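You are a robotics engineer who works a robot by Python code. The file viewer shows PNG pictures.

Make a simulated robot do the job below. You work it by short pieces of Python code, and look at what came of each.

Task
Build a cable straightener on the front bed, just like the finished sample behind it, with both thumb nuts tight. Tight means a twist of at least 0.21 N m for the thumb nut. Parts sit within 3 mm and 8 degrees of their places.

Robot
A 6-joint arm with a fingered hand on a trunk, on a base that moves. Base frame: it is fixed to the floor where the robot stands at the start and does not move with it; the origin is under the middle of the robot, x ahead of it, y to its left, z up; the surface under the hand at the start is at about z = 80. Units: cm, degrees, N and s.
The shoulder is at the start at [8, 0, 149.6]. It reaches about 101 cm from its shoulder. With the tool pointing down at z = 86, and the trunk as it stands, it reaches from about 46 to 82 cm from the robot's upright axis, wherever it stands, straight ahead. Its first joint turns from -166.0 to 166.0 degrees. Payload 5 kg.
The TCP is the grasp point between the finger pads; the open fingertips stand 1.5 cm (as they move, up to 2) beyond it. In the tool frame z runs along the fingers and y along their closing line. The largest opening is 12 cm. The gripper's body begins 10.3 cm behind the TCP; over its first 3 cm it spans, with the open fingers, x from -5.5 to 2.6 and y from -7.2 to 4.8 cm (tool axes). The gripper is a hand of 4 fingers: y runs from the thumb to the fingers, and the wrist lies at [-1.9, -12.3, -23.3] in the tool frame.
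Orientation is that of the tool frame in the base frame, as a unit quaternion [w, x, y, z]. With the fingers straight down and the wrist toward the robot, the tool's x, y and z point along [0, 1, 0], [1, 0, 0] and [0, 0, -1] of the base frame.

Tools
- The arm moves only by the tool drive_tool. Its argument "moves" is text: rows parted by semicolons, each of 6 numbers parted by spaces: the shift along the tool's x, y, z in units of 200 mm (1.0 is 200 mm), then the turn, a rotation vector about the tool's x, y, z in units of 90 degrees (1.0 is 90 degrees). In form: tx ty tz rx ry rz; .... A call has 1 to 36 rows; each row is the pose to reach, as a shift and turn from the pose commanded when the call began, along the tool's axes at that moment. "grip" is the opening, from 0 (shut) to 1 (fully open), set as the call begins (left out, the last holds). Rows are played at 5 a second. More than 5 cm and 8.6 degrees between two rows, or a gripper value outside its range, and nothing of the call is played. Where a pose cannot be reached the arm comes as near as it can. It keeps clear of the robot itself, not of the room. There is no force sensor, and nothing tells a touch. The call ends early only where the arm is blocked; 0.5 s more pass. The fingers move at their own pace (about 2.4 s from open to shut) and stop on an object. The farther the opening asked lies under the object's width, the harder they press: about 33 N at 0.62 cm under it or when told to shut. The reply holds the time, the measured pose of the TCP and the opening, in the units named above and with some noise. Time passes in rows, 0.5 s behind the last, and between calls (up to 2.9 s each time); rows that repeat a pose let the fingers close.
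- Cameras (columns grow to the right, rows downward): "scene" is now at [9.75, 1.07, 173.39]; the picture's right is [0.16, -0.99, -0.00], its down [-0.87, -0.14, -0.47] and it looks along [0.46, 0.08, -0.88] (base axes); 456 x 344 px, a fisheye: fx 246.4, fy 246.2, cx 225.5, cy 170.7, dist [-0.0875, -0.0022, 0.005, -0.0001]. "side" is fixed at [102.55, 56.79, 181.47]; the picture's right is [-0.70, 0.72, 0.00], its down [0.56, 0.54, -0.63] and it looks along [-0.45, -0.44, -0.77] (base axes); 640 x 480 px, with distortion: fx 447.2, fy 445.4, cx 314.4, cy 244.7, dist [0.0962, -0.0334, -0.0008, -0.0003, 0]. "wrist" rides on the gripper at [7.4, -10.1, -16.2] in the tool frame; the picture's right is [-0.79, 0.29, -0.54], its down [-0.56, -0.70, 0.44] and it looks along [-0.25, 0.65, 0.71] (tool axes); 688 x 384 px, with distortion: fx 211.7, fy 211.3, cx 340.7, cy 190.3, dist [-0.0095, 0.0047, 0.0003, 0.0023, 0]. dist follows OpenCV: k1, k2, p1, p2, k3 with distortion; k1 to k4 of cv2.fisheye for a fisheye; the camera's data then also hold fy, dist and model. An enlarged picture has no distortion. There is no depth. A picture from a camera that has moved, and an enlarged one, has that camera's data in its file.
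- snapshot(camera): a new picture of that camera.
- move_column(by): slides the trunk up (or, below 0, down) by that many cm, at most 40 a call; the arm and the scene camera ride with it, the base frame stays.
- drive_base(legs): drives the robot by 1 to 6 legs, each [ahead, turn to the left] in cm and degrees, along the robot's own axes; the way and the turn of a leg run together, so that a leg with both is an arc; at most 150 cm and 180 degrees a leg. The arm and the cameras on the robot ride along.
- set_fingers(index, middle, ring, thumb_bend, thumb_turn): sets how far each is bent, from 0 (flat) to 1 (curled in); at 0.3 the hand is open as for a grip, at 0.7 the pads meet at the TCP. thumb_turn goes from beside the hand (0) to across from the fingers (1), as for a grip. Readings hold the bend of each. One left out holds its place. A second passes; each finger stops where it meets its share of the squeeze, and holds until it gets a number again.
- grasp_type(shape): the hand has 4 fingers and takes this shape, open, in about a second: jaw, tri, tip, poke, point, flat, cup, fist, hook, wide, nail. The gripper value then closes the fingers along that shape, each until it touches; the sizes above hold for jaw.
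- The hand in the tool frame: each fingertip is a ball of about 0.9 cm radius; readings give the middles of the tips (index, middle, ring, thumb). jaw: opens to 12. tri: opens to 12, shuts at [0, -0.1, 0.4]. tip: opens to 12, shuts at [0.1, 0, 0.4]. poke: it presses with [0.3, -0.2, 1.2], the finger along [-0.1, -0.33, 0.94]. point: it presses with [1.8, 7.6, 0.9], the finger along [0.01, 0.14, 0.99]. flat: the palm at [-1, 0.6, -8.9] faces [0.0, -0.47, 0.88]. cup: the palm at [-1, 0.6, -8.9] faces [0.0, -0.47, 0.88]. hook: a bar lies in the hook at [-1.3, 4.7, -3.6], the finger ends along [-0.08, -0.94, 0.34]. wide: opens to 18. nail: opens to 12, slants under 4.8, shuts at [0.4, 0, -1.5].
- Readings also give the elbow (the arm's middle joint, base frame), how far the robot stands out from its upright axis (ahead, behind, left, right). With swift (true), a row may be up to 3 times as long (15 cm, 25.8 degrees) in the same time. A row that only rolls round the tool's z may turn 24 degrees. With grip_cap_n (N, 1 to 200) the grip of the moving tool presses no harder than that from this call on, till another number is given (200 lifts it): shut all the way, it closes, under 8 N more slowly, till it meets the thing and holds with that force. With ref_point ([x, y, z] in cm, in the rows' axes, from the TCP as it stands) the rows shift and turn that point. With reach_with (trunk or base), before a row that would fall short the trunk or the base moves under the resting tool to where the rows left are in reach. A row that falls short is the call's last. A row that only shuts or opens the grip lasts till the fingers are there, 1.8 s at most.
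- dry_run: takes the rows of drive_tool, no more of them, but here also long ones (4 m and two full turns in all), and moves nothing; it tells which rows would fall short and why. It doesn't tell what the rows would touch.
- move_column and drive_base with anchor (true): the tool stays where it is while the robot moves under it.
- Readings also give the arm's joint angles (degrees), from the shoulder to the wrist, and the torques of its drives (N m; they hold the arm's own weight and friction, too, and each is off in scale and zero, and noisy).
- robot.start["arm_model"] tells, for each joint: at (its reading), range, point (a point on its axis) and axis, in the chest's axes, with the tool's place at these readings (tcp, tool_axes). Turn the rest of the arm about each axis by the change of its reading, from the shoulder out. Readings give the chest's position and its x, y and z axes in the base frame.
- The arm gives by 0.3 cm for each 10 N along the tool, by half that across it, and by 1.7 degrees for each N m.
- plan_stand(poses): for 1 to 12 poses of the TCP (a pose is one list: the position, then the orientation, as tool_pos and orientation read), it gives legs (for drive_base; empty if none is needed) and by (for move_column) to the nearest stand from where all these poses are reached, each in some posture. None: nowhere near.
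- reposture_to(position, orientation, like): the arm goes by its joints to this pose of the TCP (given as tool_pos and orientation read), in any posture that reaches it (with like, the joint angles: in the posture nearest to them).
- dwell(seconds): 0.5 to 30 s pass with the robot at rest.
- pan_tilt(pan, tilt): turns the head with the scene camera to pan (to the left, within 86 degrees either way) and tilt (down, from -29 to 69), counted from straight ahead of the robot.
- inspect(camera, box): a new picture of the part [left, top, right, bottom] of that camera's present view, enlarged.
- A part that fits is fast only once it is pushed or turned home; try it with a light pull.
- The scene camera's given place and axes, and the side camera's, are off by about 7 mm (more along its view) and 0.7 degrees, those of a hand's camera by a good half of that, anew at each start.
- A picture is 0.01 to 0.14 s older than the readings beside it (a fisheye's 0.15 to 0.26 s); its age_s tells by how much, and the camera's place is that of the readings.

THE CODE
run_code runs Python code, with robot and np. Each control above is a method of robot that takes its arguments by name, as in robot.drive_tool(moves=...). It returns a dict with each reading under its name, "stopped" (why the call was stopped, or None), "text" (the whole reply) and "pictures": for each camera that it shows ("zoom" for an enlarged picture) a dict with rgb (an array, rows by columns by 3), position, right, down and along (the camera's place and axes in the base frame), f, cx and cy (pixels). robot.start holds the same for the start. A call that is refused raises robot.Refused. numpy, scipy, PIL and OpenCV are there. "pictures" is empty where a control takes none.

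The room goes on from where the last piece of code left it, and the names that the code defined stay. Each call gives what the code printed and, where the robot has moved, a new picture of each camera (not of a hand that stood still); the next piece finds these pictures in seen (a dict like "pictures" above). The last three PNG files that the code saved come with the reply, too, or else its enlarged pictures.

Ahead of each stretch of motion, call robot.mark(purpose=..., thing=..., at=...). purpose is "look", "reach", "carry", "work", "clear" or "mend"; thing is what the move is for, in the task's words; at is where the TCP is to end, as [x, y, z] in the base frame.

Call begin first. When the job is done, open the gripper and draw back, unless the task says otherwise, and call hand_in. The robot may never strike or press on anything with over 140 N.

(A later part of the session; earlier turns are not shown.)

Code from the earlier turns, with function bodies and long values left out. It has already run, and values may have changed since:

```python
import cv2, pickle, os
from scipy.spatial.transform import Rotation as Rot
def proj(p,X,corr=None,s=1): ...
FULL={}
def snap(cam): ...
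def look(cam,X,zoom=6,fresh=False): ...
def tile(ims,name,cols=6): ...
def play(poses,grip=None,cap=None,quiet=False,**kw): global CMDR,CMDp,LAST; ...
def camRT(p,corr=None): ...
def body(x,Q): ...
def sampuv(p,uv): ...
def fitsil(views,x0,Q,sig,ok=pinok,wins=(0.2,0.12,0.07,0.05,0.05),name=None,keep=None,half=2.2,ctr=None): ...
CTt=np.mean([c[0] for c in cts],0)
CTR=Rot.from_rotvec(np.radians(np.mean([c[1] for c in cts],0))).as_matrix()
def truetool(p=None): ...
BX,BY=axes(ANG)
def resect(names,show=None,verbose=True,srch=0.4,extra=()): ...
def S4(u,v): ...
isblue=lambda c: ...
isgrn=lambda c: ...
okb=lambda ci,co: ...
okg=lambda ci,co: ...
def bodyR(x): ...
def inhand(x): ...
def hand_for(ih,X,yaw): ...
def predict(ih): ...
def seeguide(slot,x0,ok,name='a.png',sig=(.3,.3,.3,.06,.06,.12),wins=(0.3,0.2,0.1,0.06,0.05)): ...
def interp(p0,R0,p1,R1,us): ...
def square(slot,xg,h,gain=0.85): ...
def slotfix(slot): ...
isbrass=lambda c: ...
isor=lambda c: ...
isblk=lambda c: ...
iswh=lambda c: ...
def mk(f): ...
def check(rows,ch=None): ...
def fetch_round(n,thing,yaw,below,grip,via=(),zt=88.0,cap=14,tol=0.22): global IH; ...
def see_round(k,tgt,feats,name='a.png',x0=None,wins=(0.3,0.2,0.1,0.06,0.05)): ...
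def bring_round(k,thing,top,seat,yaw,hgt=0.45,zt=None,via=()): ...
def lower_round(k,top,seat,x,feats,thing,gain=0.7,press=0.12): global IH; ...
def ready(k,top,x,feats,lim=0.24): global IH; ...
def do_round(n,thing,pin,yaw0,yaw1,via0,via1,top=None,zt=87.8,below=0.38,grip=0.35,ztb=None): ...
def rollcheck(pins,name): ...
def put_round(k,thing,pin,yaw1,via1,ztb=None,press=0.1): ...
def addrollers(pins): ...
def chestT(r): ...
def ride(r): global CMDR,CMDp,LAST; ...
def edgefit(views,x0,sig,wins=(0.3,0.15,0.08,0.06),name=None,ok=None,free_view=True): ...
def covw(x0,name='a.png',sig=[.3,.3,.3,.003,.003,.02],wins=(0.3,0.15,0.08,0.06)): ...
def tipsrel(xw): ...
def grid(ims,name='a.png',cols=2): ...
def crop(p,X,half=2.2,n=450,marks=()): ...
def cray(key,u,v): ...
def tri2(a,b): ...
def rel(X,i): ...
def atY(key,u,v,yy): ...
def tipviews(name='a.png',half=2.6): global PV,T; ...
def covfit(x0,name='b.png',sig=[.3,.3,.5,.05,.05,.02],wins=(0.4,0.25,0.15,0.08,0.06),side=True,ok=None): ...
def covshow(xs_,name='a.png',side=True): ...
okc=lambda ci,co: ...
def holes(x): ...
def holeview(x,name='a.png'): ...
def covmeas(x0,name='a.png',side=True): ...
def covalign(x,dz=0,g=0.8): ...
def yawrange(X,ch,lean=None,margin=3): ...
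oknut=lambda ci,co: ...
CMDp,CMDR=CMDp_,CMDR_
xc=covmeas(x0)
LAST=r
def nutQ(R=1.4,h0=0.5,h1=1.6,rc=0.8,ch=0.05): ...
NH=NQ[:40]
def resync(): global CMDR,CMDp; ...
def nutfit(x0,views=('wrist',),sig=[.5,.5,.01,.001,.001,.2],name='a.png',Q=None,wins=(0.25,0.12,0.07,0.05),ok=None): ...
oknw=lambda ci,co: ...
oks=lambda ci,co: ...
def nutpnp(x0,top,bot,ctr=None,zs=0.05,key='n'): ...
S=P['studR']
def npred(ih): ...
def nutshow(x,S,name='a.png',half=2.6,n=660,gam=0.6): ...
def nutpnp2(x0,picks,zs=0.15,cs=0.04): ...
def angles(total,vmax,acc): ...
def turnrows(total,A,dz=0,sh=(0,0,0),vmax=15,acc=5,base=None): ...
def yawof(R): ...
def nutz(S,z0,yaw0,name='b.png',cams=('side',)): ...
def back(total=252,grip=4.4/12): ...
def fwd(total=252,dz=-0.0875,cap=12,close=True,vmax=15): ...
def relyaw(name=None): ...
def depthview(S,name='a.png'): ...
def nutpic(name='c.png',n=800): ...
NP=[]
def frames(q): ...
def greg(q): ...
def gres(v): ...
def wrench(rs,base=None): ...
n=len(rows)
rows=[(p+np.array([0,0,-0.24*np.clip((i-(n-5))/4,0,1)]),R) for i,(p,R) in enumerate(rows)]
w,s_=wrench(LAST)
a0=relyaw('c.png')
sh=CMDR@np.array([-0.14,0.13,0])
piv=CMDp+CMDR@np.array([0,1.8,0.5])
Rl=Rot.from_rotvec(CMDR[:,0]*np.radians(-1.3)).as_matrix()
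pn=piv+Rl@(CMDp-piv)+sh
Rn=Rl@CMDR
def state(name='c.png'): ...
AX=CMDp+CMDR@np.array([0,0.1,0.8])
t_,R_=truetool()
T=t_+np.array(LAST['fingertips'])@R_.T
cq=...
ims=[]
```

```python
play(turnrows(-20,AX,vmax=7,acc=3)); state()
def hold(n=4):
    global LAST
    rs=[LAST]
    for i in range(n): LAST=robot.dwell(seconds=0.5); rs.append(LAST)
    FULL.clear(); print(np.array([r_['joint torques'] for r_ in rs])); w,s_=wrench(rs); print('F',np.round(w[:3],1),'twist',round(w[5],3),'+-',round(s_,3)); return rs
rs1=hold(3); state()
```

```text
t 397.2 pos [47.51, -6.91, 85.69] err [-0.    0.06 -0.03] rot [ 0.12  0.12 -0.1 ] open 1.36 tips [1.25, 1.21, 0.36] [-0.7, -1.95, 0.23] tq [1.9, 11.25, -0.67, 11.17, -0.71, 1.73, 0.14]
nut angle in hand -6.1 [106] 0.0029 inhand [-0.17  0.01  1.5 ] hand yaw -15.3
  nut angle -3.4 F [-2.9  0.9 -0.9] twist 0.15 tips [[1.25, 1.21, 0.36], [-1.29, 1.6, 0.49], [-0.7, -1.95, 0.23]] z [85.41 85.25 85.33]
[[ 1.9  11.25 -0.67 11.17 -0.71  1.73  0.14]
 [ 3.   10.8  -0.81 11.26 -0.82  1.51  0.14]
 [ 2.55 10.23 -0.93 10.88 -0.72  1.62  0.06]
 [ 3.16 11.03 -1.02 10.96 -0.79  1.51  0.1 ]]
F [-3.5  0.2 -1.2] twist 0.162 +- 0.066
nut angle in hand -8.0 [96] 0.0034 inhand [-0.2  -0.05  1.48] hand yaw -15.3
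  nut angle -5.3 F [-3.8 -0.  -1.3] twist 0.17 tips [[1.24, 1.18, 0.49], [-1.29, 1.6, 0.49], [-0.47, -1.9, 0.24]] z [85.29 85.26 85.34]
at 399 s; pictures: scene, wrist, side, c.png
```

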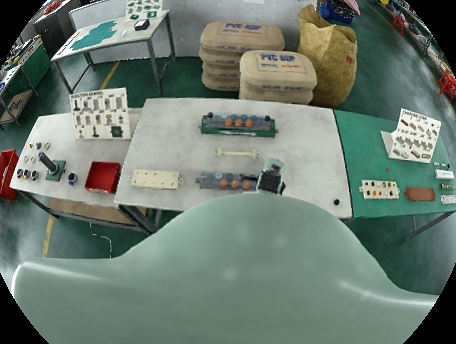

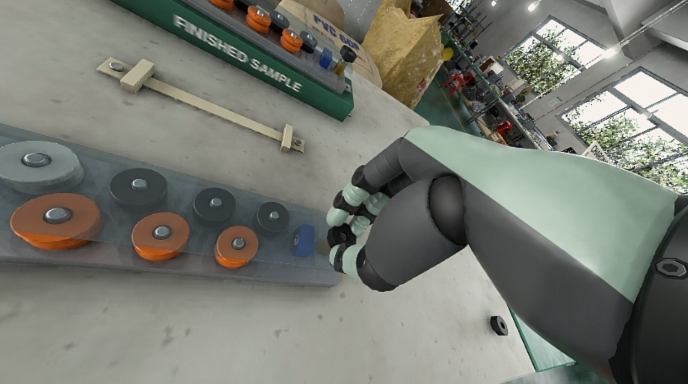

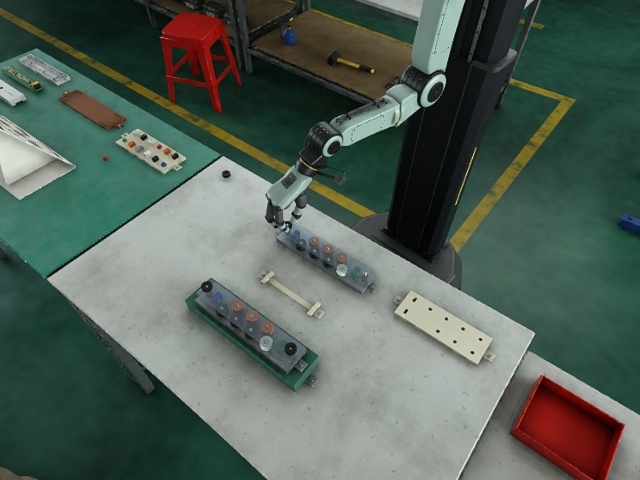

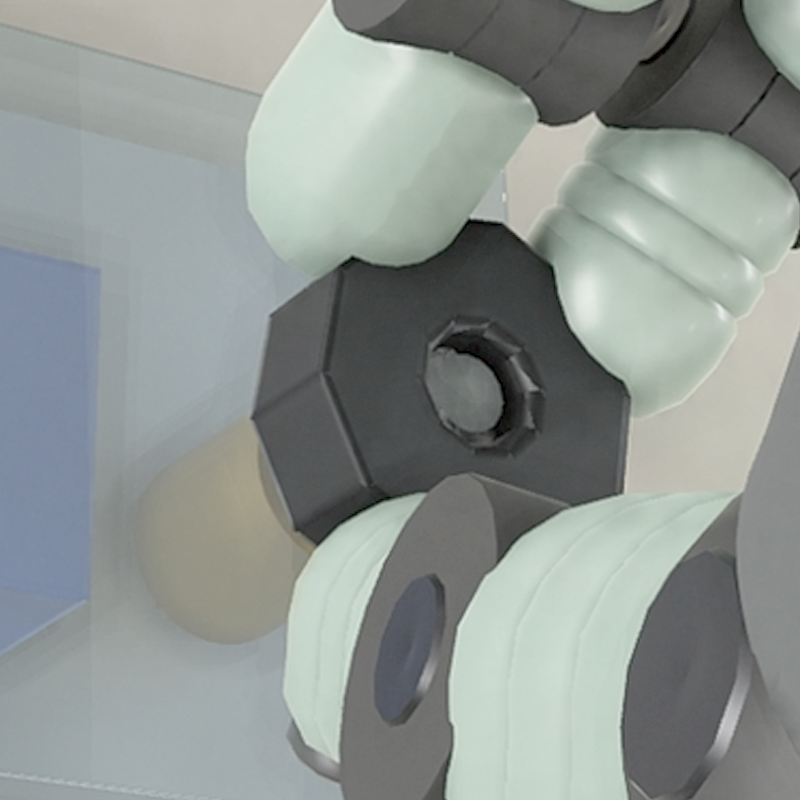

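```python
play([(CMDp,CMDR)],grip=0,cap=200); state('b.png')
if LAST['fingertips'][3][1]<-1.5:
    play(turnrows(-25,AX,vmax=9,acc=4)); state()
```

```text
t 399.4 pos [47.49, -7.13, 85.66] err [-0.02 -0.16 -0.06] rot [ 0.06  0.21 -0.35] open 1.16 tips [1.48, 1.14, 0.43] [-0.38, -1.94, 0.22] tq [-0.41, 10.82, -0.81, 10.95, 0.86, 1.46, 0.33]
nut angle in hand -7.3 [104] 0.0032 inhand [-0.03 -0.04  1.46] hand yaw -15.5
  nut angle -4.7 F [ 3.1 -1.4 -1.6] twist 0.1 tips [[1.48, 1.14, 0.43], [-1.05, 1.5, 0.47], [-0.38, -1.94, 0.22]] z [85.22 85.15 85.23]
t 400.7 pos [47.75, -6.89, 85.72] err [0.21 0.02 0.  ] rot [-0.08 -0.29 -0.04] open 1.28 tips [1.08, 1.2, 0.51] [-0.68, -1.92, 0.21] tq [2.31, 7.9, -0.64, 9.46, -1.19, -0.13, 0.08]
nut angle in hand 3.8 [100] 0.0021 inhand [-0.15 -0.12  1.48] hand yaw -40.1
  nut angle 17.7 F [-4.6 -2.7 -1.1] twist 0.25 tips [[1.08, 1.2, 0.51], [-0.91, 1.77, 0.55], [-0.68, -1.92, 0.21]] z [85.24 85.19 85.32]
at 401 s; pictures: scene, wrist, side, b.png, c.png
```

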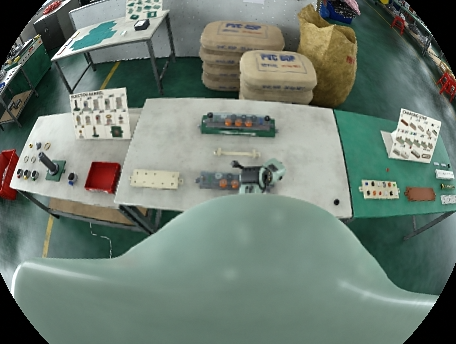

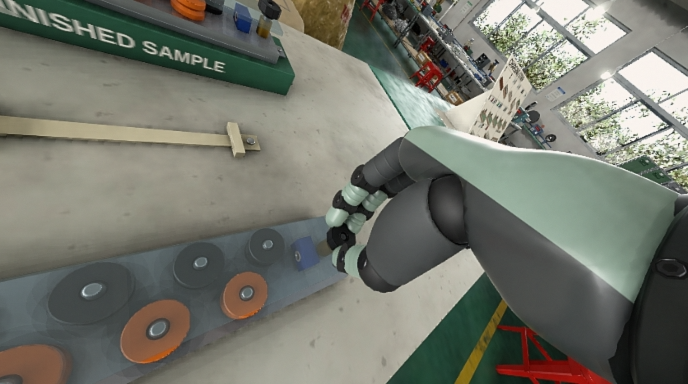

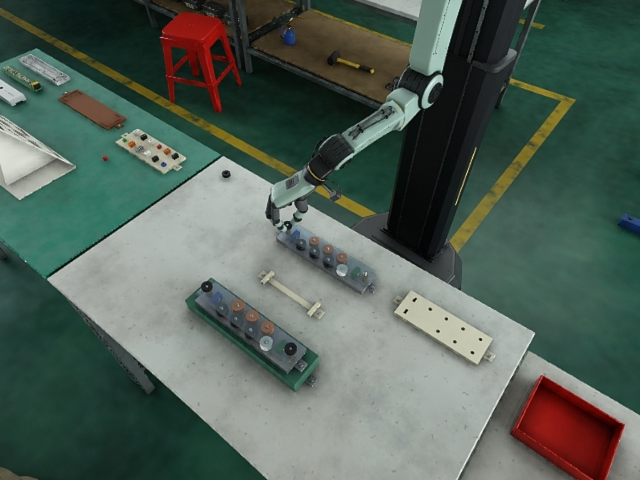

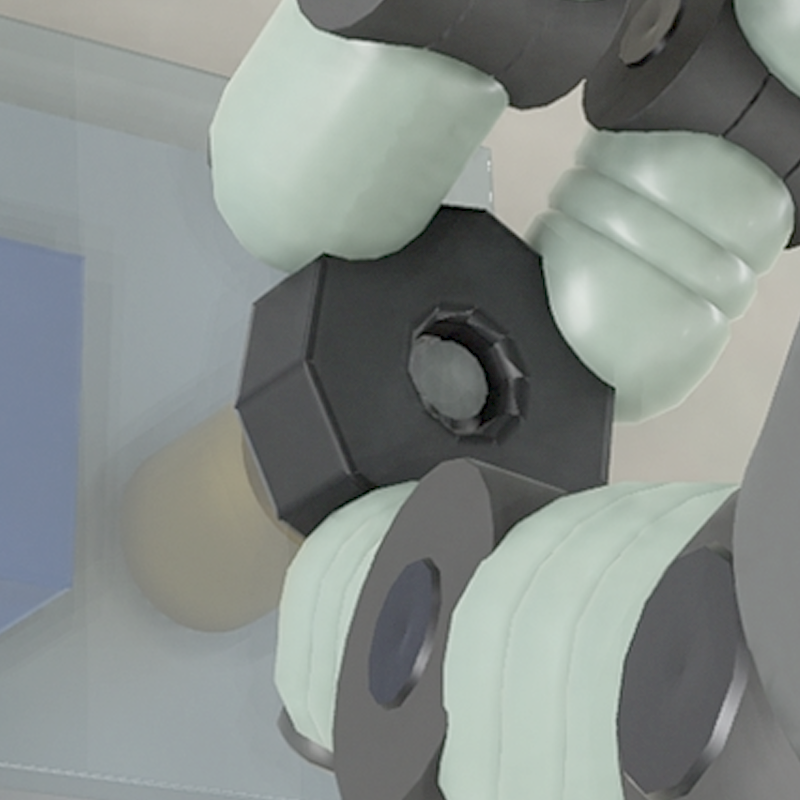

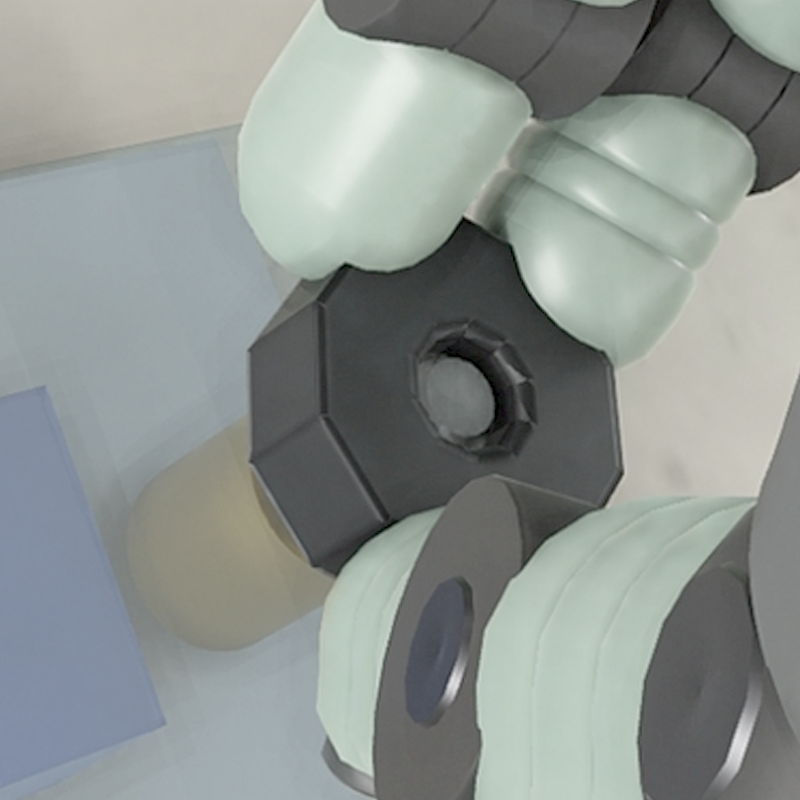

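```python
play(turnrows(-28,AX,vmax=10,acc=4)); state()
rs2=hold(2); state()
```

```text
t 402.1 pos [47.88, -6.84, 85.61] err [ 0.29  0.03 -0.11] rot [-0.14 -0.22  0.52] open 1.38 tips [1.01, 1.38, 0.51] [-0.68, -1.92, 0.21] tq [2.66, 11.13, -1.27, 8.75, -1.43, -0.92, 0.1]
nut angle in hand -0.6 [97] 0.0027 inhand [-0.29 -0.1   1.48] hand yaw -67.6
  nut angle -14.2 F [-5.  -0.6 -1.1] twist 0.28 tips [[1.01, 1.38, 0.51], [-1.75, 1.39, 0.38], [-0.68, -1.92, 0.21]] z [85.35 85.43 85.42]
[[ 2.66 11.13 -1.27  8.75 -1.43 -0.92  0.1 ]
 [-1.49 15.24 -1.5  10.08 -0.18  1.33  0.36]
 [ 0.03 14.62 -1.09  8.98 -0.62  0.93  0.22]]
F [ 0.3 -1.8 -0.2] twist 0.175 +- 0.064
nut angle in hand -0.5 [99] 0.0032 inhand [ 0.09 -0.1   1.53] hand yaw -68.4
  nut angle -14.9 F [ 2.  -1.4  1. ] twist 0.07 tips [[1.51, 1.24, 0.45], [-1.16, 1.39, 0.53], [-0.43, -1.92, 0.25]] z [85.42 85.31 85.4 ]
at 403 s; pictures: scene, wrist, side, c.png
```

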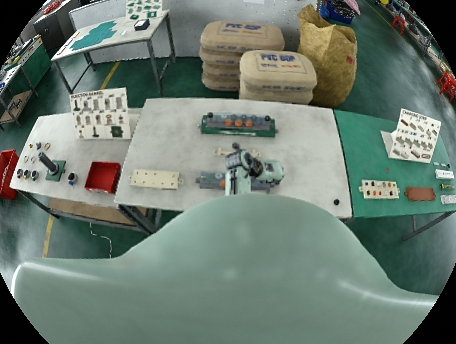

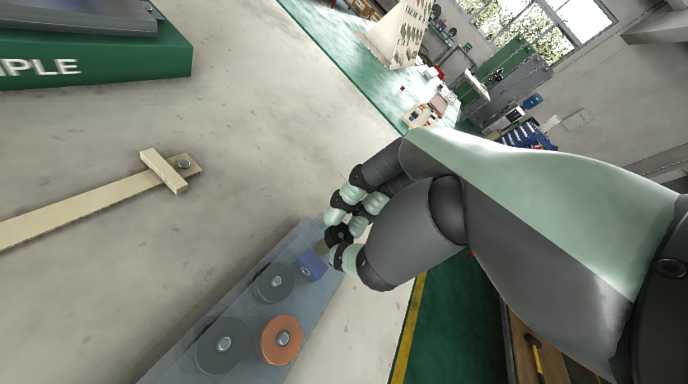

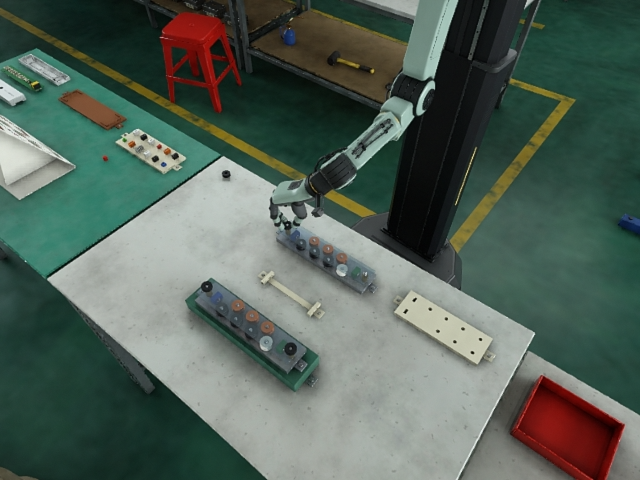

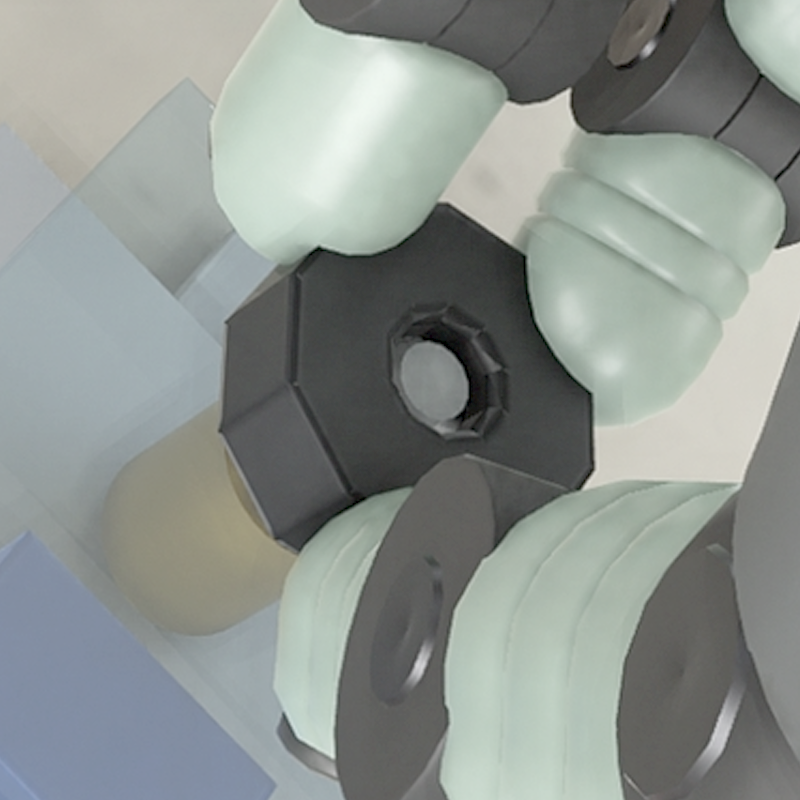

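```python
def nutang(p,S=S,show=False):
    Rc,t=camRT(p); R_=Rc@CTR.T; t_=t-R_@CTt; hy=yawof(R_); best=None
    X=t_+R_@np.array([-0.1,0.0,1.55])
    for d in (-15,-8,0,8,15):
        x,sd,nn,e=fitsil([p],[*X,0,0,np.radians(d)],NH,[.3,.3,.02,.005,.005,.3],ok=oknw,wins=(0.3,0.15,0.07,0.05))
        sc=e*100/max(nn[0],1)**2
        if best is None or sc<best[0]: best=(sc,x)
    x=best[1]; C=body(x,np.array([0,0,1.48]))
    n=300; u=np.linspace(-0.75,0.75,n); G_=np.stack(np.meshgrid(u,-u),-1); W=np.concatenate([G_,np.zeros((n,n,1))],-1)+C
    im=sampuv(p,proj(p,W)); im=(255*np.clip(im/110.,0,1)**0.6).astype(np.uint8).copy()
    for k in range(10):
        a=x[5]+k*np.pi/5; cv2.line(im,(int(150+np.cos(a)*118),int(150-np.sin(a)*118)),(int(150+np.cos(a)*148),int(150-np.sin(a)*148)),(255,0,0) if k%5==0 else (255,255,0),1)
    cv2.putText(im,'%.1f hy %.0f'%(np.degrees(x[5]),hy),(2,14),0,0.5,(0,255,0),1)
    return x,im
ims=[]
for tt,im,p,M in NP:
    x,im=nutang(p); ims.append(cv2.resize(im,(400,400))); print(tt,round(np.degrees(x[5]),1))
tile(ims,'a.png',4)
```

```text
378.6 -2.5
379.8 -22.4
381.2 5.4
390.6 4.9
395.7 -1.9
397.2 -3.7
398.7 -5.2
399.4 31.0
400.7 -18.4
402.1 -14.2
403.1 21.1
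at 403 s; pictures: a.png
```

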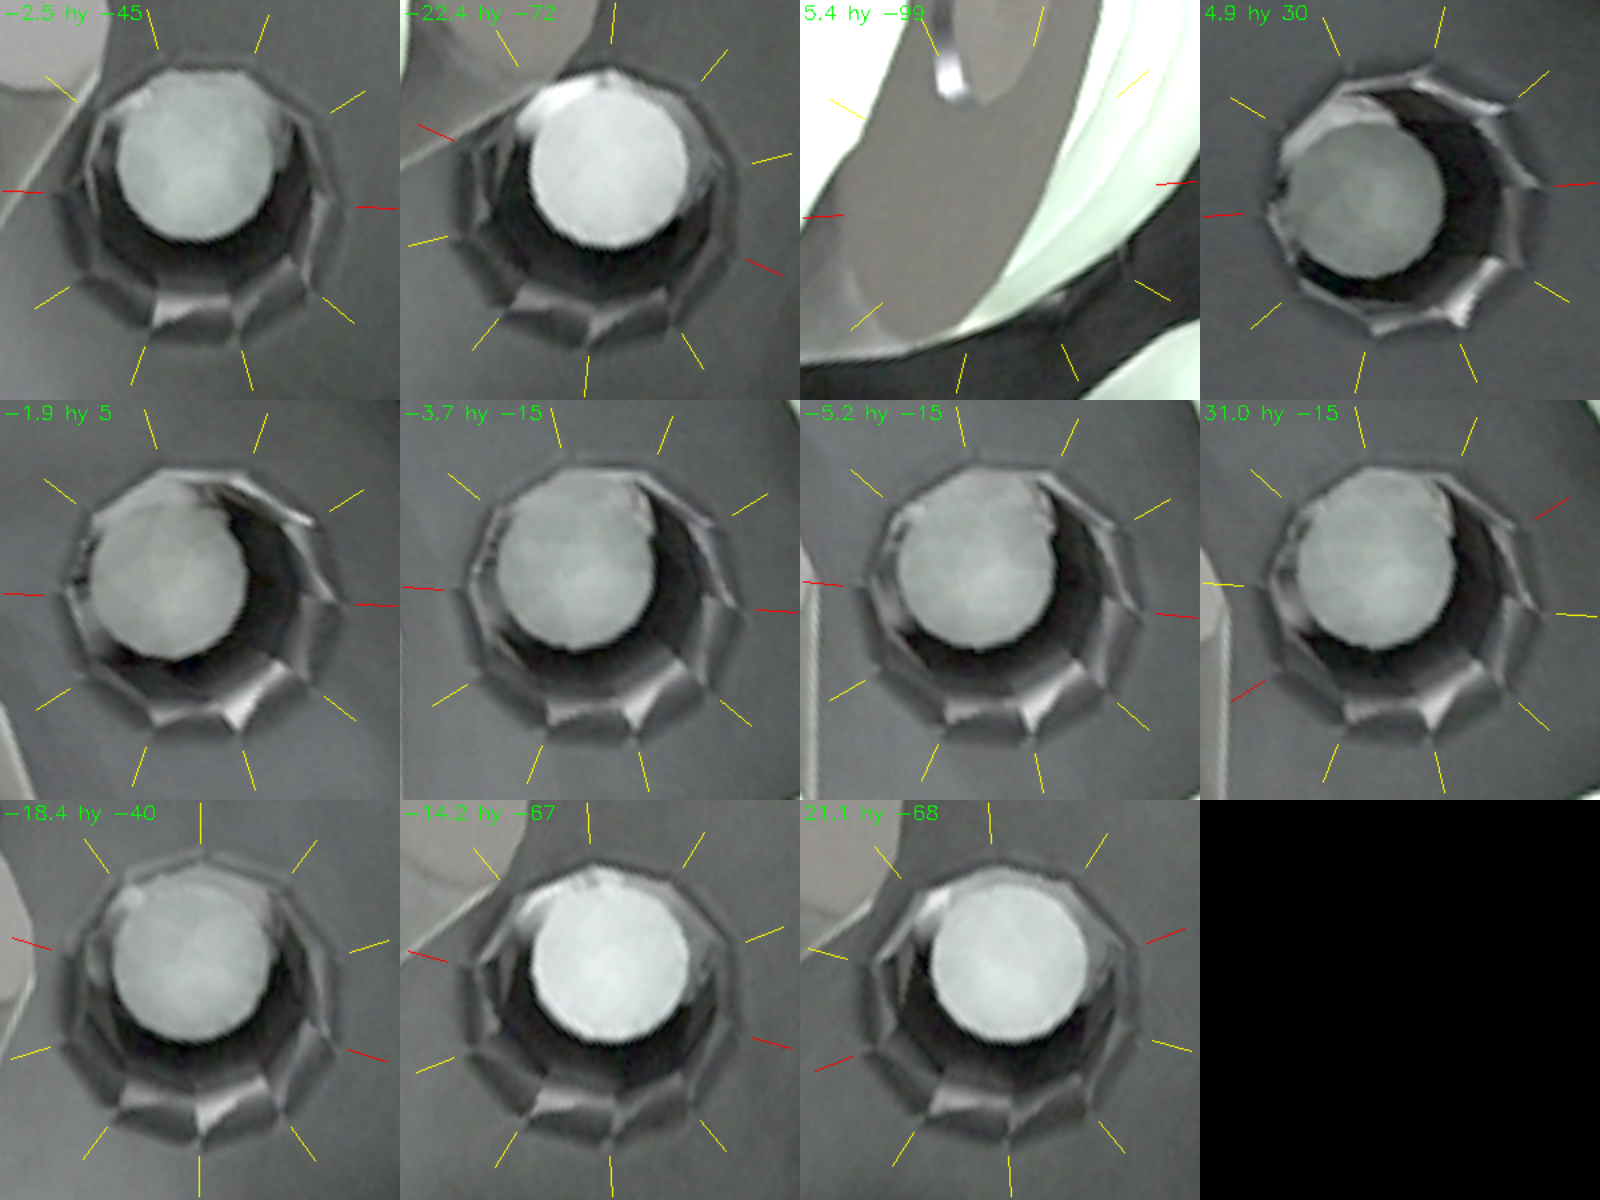

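```python
for i in range(3):
    play(turnrows(-12,AX,vmax=6,acc=4)); state('c%d.png'%i)
    if wrench(LAST)[0][5]>0.42: break
```

```text
t 404.2 pos [47.66, -6.92, 85.52] err [ 0.04 -0.07 -0.2 ] rot [-0.39  0.37  0.1 ] open 1.14 tips [1.46, 0.97, 0.41] [-0.75, -1.82, 0.24] tq [-0.47, 14.65, -0.5, 9.51, -0.67, -0.05, 0.4]
nut angle in hand 11.1 [100] 0.0034 inhand [-0.05 -0.11  1.49] hand yaw -80.1
  nut angle -15.0 F [-0.7 -3.4 -1.6] twist 0.42 tips [[1.46, 0.97, 0.41], [-1.04, 1.68, 0.51], [-0.75, -1.82, 0.24]] z [85.35 85.27 85.32]
at 404 s; pictures: scene, wrist, side, c0.png
```

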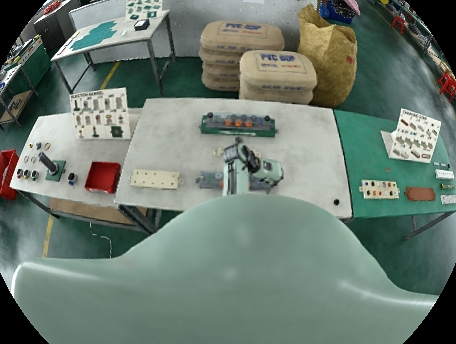

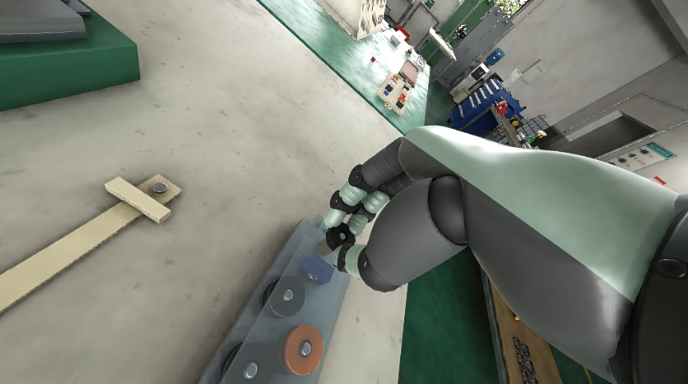

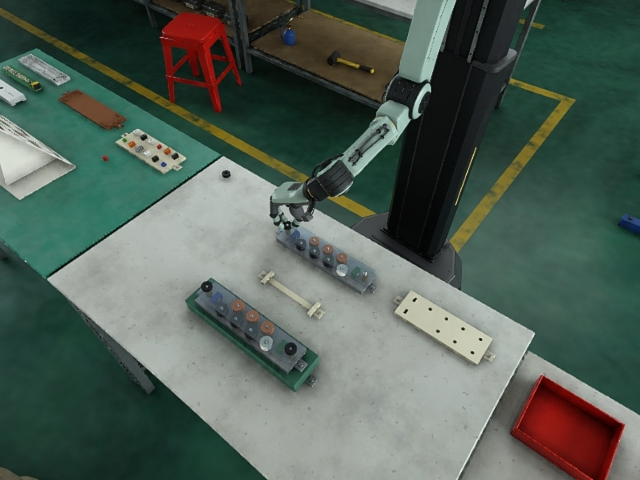

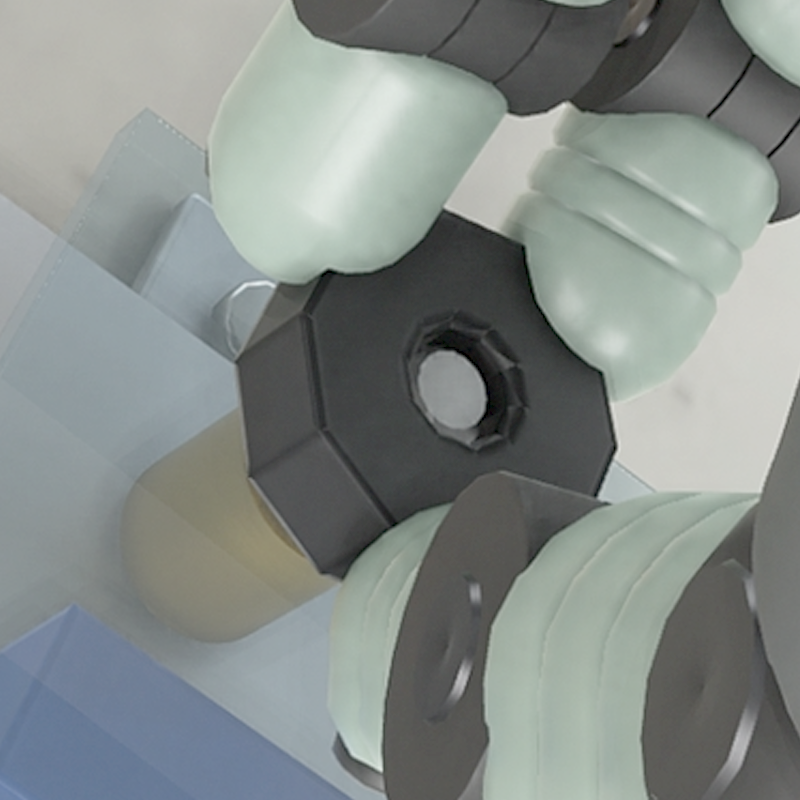

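```python
rs3=hold(2); state('c0.png')
robot.mark(purpose='clear',thing='thumb nut',at=(CMDp+[0,0,4]).round(2).tolist())
play([(CMDp+[0,0,0.12],CMDR)],grip=4.3/12)
b3=hold(1)
for r_ in rs3: print('single',round(wrench([r_],b3)[0][5],2),round(wrench([r_])[0][5],2),r_['fingertips'][3])
w,s_=wrench(rs3,b3); print('against baseline',np.round(w,2),round(s_,3)); state('c1.png')
```

```text
[[-0.47 14.65 -0.5   9.51 -0.67 -0.05  0.4 ]
 [-1.04 14.11 -1.27  9.95 -0.66  0.14  0.24]
 [ 0.38 14.1  -0.81  9.73 -0.57  0.19  0.36]]
F [-0.4 -3.2 -0.9] twist 0.323 +- 0.064
nut angle in hand 10.7 [105] 0.0031 inhand [-0.04 -0.08  1.51] hand yaw -80.0
  nut angle -15.3 F [ 0.2 -2.5  0.6] twist 0.35 tips [[1.46, 0.97, 0.41], [-1.04, 1.68, 0.51], [-0.73, -1.83, 0.2]] z [85.35 85.27 85.37]
t 405.8 pos [47.63, -6.91, 85.8] err [ 0.01 -0.06 -0.04] rot [-0.28  0.38 -0.02] open 1.57 tips [1.5, 1.26, 0.52] [-0.8, -1.99, 0.22] tq [0.47, 12.92, -0.54, 8.39, -1.08, -0.49, 0.14]
[[ 0.47 12.92 -0.54  8.39 -1.08 -0.49  0.14]
 [ 1.01 14.79 -1.4   9.27 -1.01  0.27  0.05]]
F [-1.5 -1.  -0.1] twist 0.071 +- 0.07
single 0.35 0.42 [-0.75, -1.82, 0.24]
single 0.13 0.2 [-0.75, -1.82, 0.24]
single 0.28 0.35 [-0.73, -1.83, 0.2]
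against baseline [ 1.11 -2.17 -0.77 -0.01  0.01  0.25] 0.071
nut angle in hand 12.6 [225] 0.0051 inhand [-0.01  0.11  1.73] hand yaw -80.4
  nut angle -13.8 F [-0.2 -0.8  0.1] twist -0.04 tips [[1.23, 3.23, 0.56], [-1.13, 3.07, 0.37], [-0.11, -3.21, 0.25]] z [85.38 85.54 85.3 ]
at 407 s; pictures: scene, wrist, side, c0.png, c1.png
```

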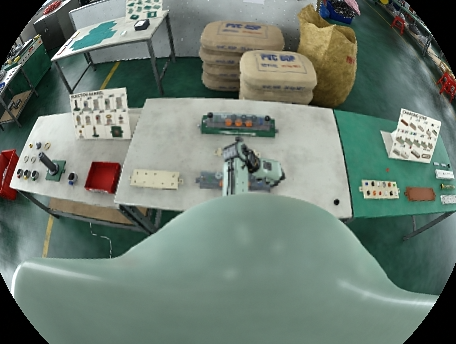

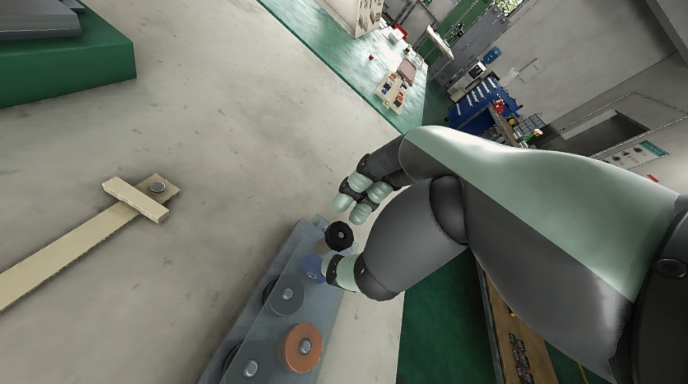

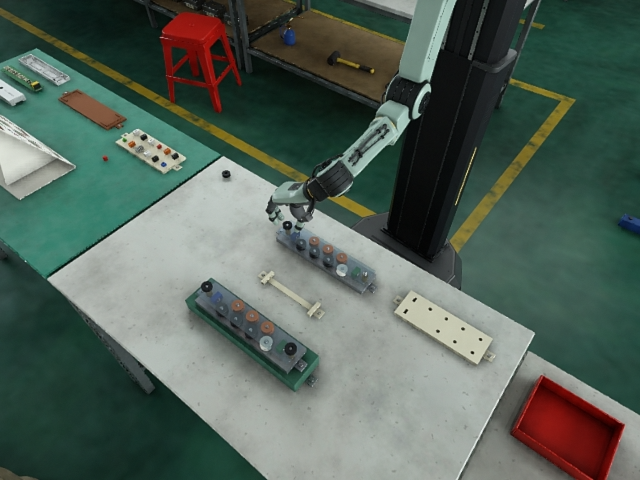

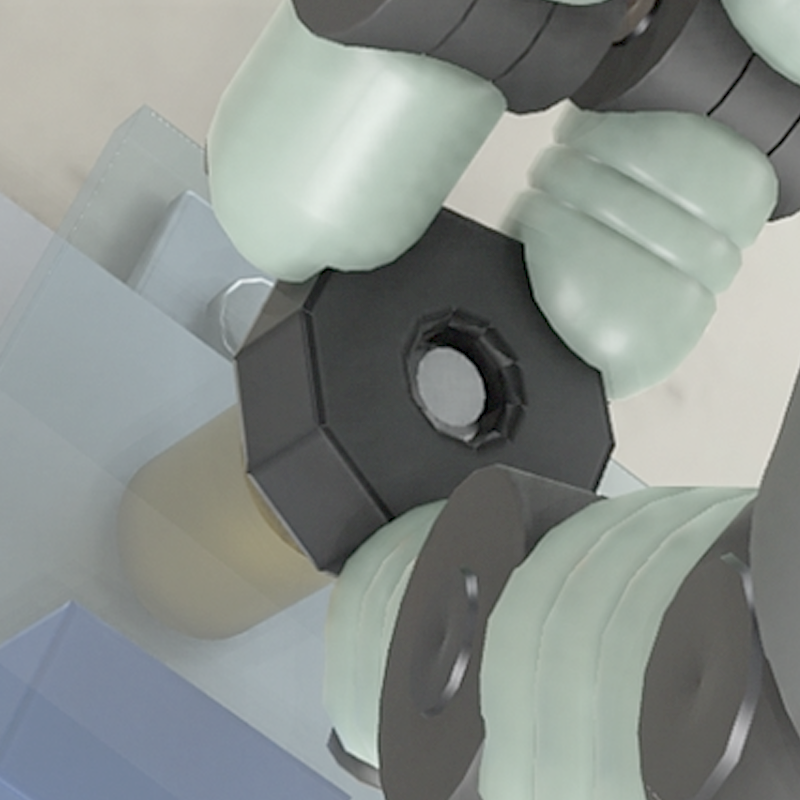

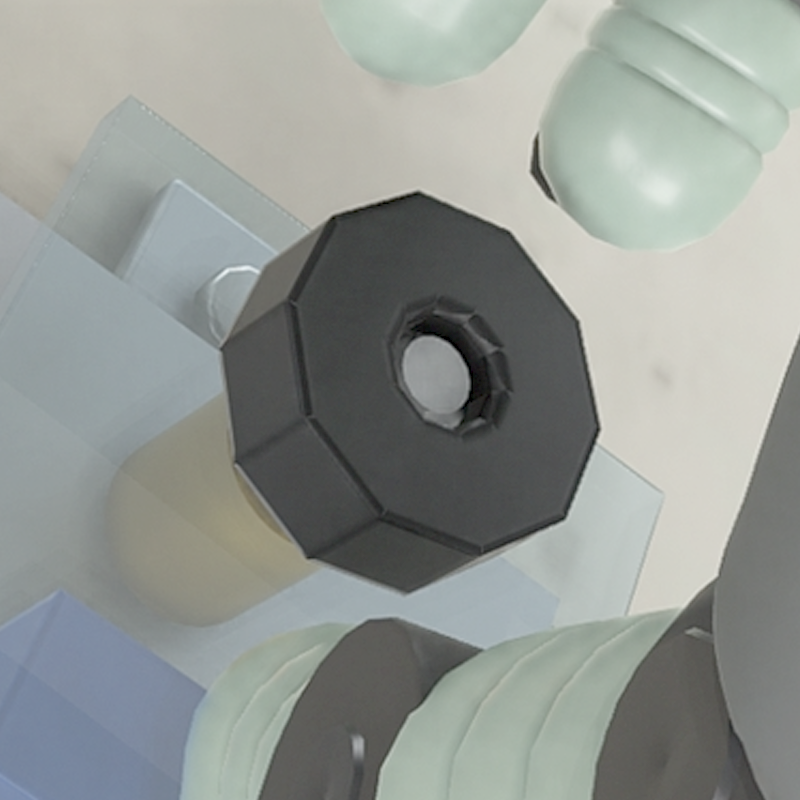

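```python
robot.mark(purpose='work',thing='thumb nut',at=(CMDp-[0,0,0.12]).round(2).tolist())
p1=CMDp-[0,0,0.12]
play([(p1,CMDR),(p1,CMDR)],grip=0,cap=200); state('c0.png')
AX=CMDp+CMDR@np.array([-0.02,0.03,0.8])
play(turnrows(-30,AX,vmax=8,acc=4)); state('c1.png')
```

```text
t 407.4 pos [47.58, -7.03, 85.81] err [-0.04 -0.18  0.09] rot [-0.05  0.39 -0.36] open 2.33 tips [1.1, 1.91, 0.56] [-0.03, -2.52, 0.37] tq [2.0, 12.75, -0.22, 8.02, -1.2, 0.27, 0.06]
nut angle in hand 12.9 [152] 0.0044 inhand [-0.06  0.15  1.77] hand yaw -80.4
  nut angle -13.5 F [-0.1  1.9  4.2] twist -0.05 tips [[1.1, 1.91, 0.56], [-1.15, 2.17, 0.41], [-0.03, -2.52, 0.37]] z [85.46 85.6  85.39]
t 408.9 pos [47.86, -6.96, 85.67] err [ 0.2  -0.1  -0.05] rot [-0.42  0.33  0.06] open 1.41 tips [1.3, 1.28, 0.35] [-0.63, -1.71, 0.26] tq [2.4, 13.96, -0.76, 7.46, -0.99, -1.68, 0.09]
nut angle in hand 4.3 [101] 0.0026 inhand [-0.16  0.06  1.49] hand yaw -110.1
  nut angle -15.9 F [-4.3  2.8  2.1] twist 0.18 tips [[1.3, 1.28, 0.35], [-1.22, 1.87, 0.4], [-0.63, -1.71, 0.26]] z [85.35 85.3  85.22]
at 409 s; pictures: scene, wrist, side, c0.png, c1.png
```

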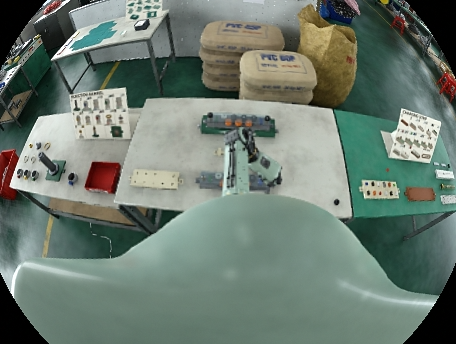

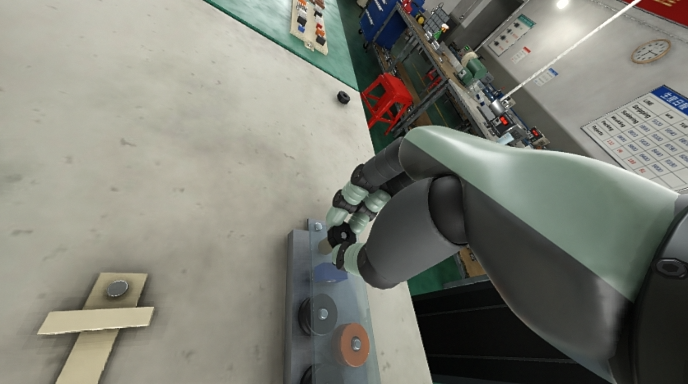

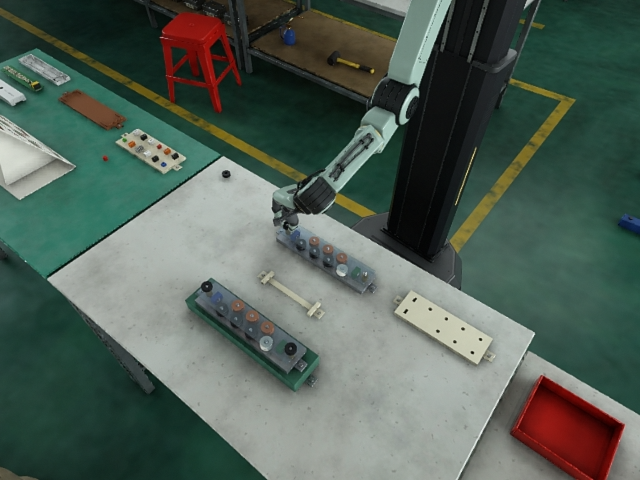

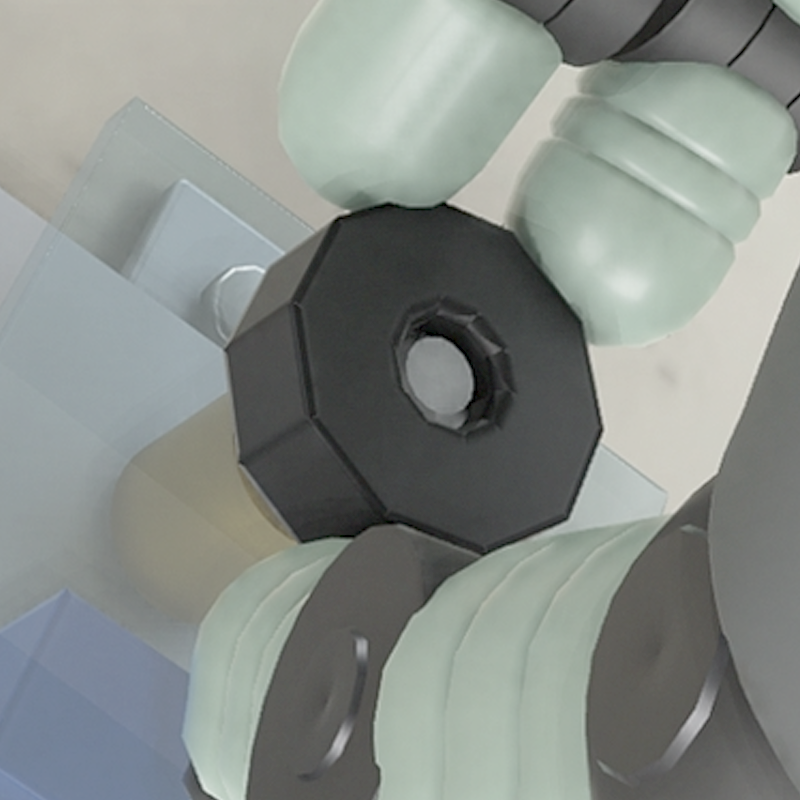

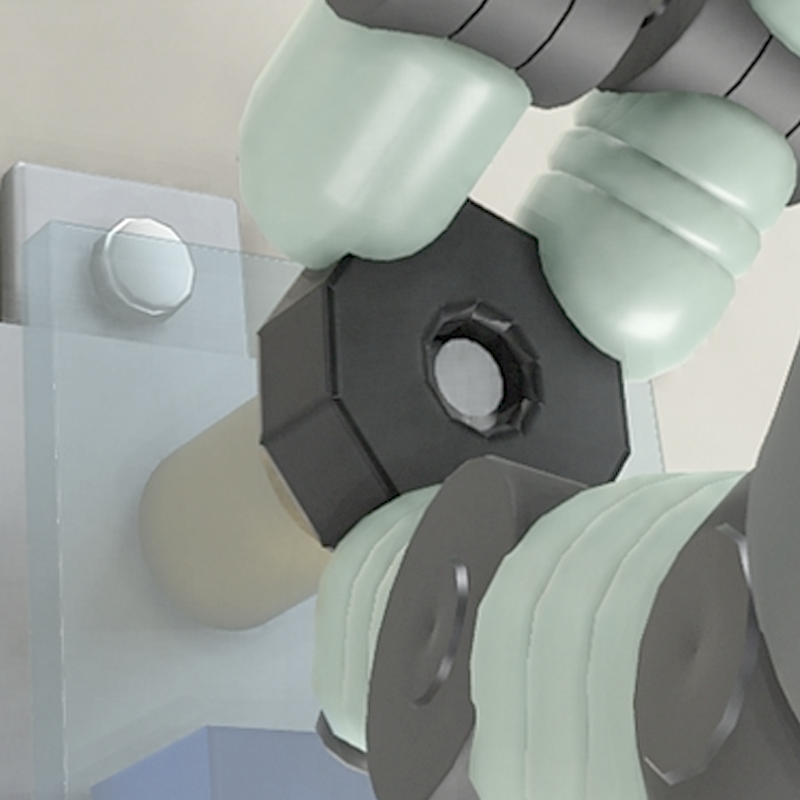

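```python
play(turnrows(-16,AX,vmax=8,acc=5)); state('c1.png')
rs4=hold(2); state('c0.png')
```

```text
t 409.9 pos [47.87, -7.07, 85.78] err [ 0.2  -0.2   0.06] rot [-0.4  -0.22  0.02] open 1.36 tips [1.18, 1.22, 0.41] [-0.63, -1.71, 0.26] tq [0.58, 16.81, -0.82, 6.13, 0.02, -2.51, 0.05]
nut angle in hand 12.7 [88] 0.0024 inhand [-0.24  0.1   1.49] hand yaw -126.1
  nut angle 12.6 F [-7.2  1.4 -0.3] twist 0.31 tips [[1.18, 1.22, 0.41], [-1.18, 1.8, 0.46], [-0.63, -1.71, 0.26]] z [85.45 85.37 85.37]
[[ 0.58 16.81 -0.82  6.13  0.02 -2.51  0.05]
 [ 0.24 16.81 -0.29  7.05 -0.15 -2.4   0.14]
 [ 0.38 15.78 -0.99  6.79 -0.1  -2.34  0.21]]
F [-6.8  1.4 -0.1] twist 0.37 +- 0.065
nut angle in hand 9.7 [80] 0.0027 inhand [-0.21  0.11  1.52] hand yaw -125.9
  nut angle 9.8 F [-6.4  1.6  0.8] twist 0.44 tips [[1.2, 1.26, 0.33], [-1.18, 1.8, 0.46], [-0.34, -1.74, 0.34]] z [85.55 85.39 85.32]
at 411 s; pictures: scene, wrist, side, c1.png, c0.png
```

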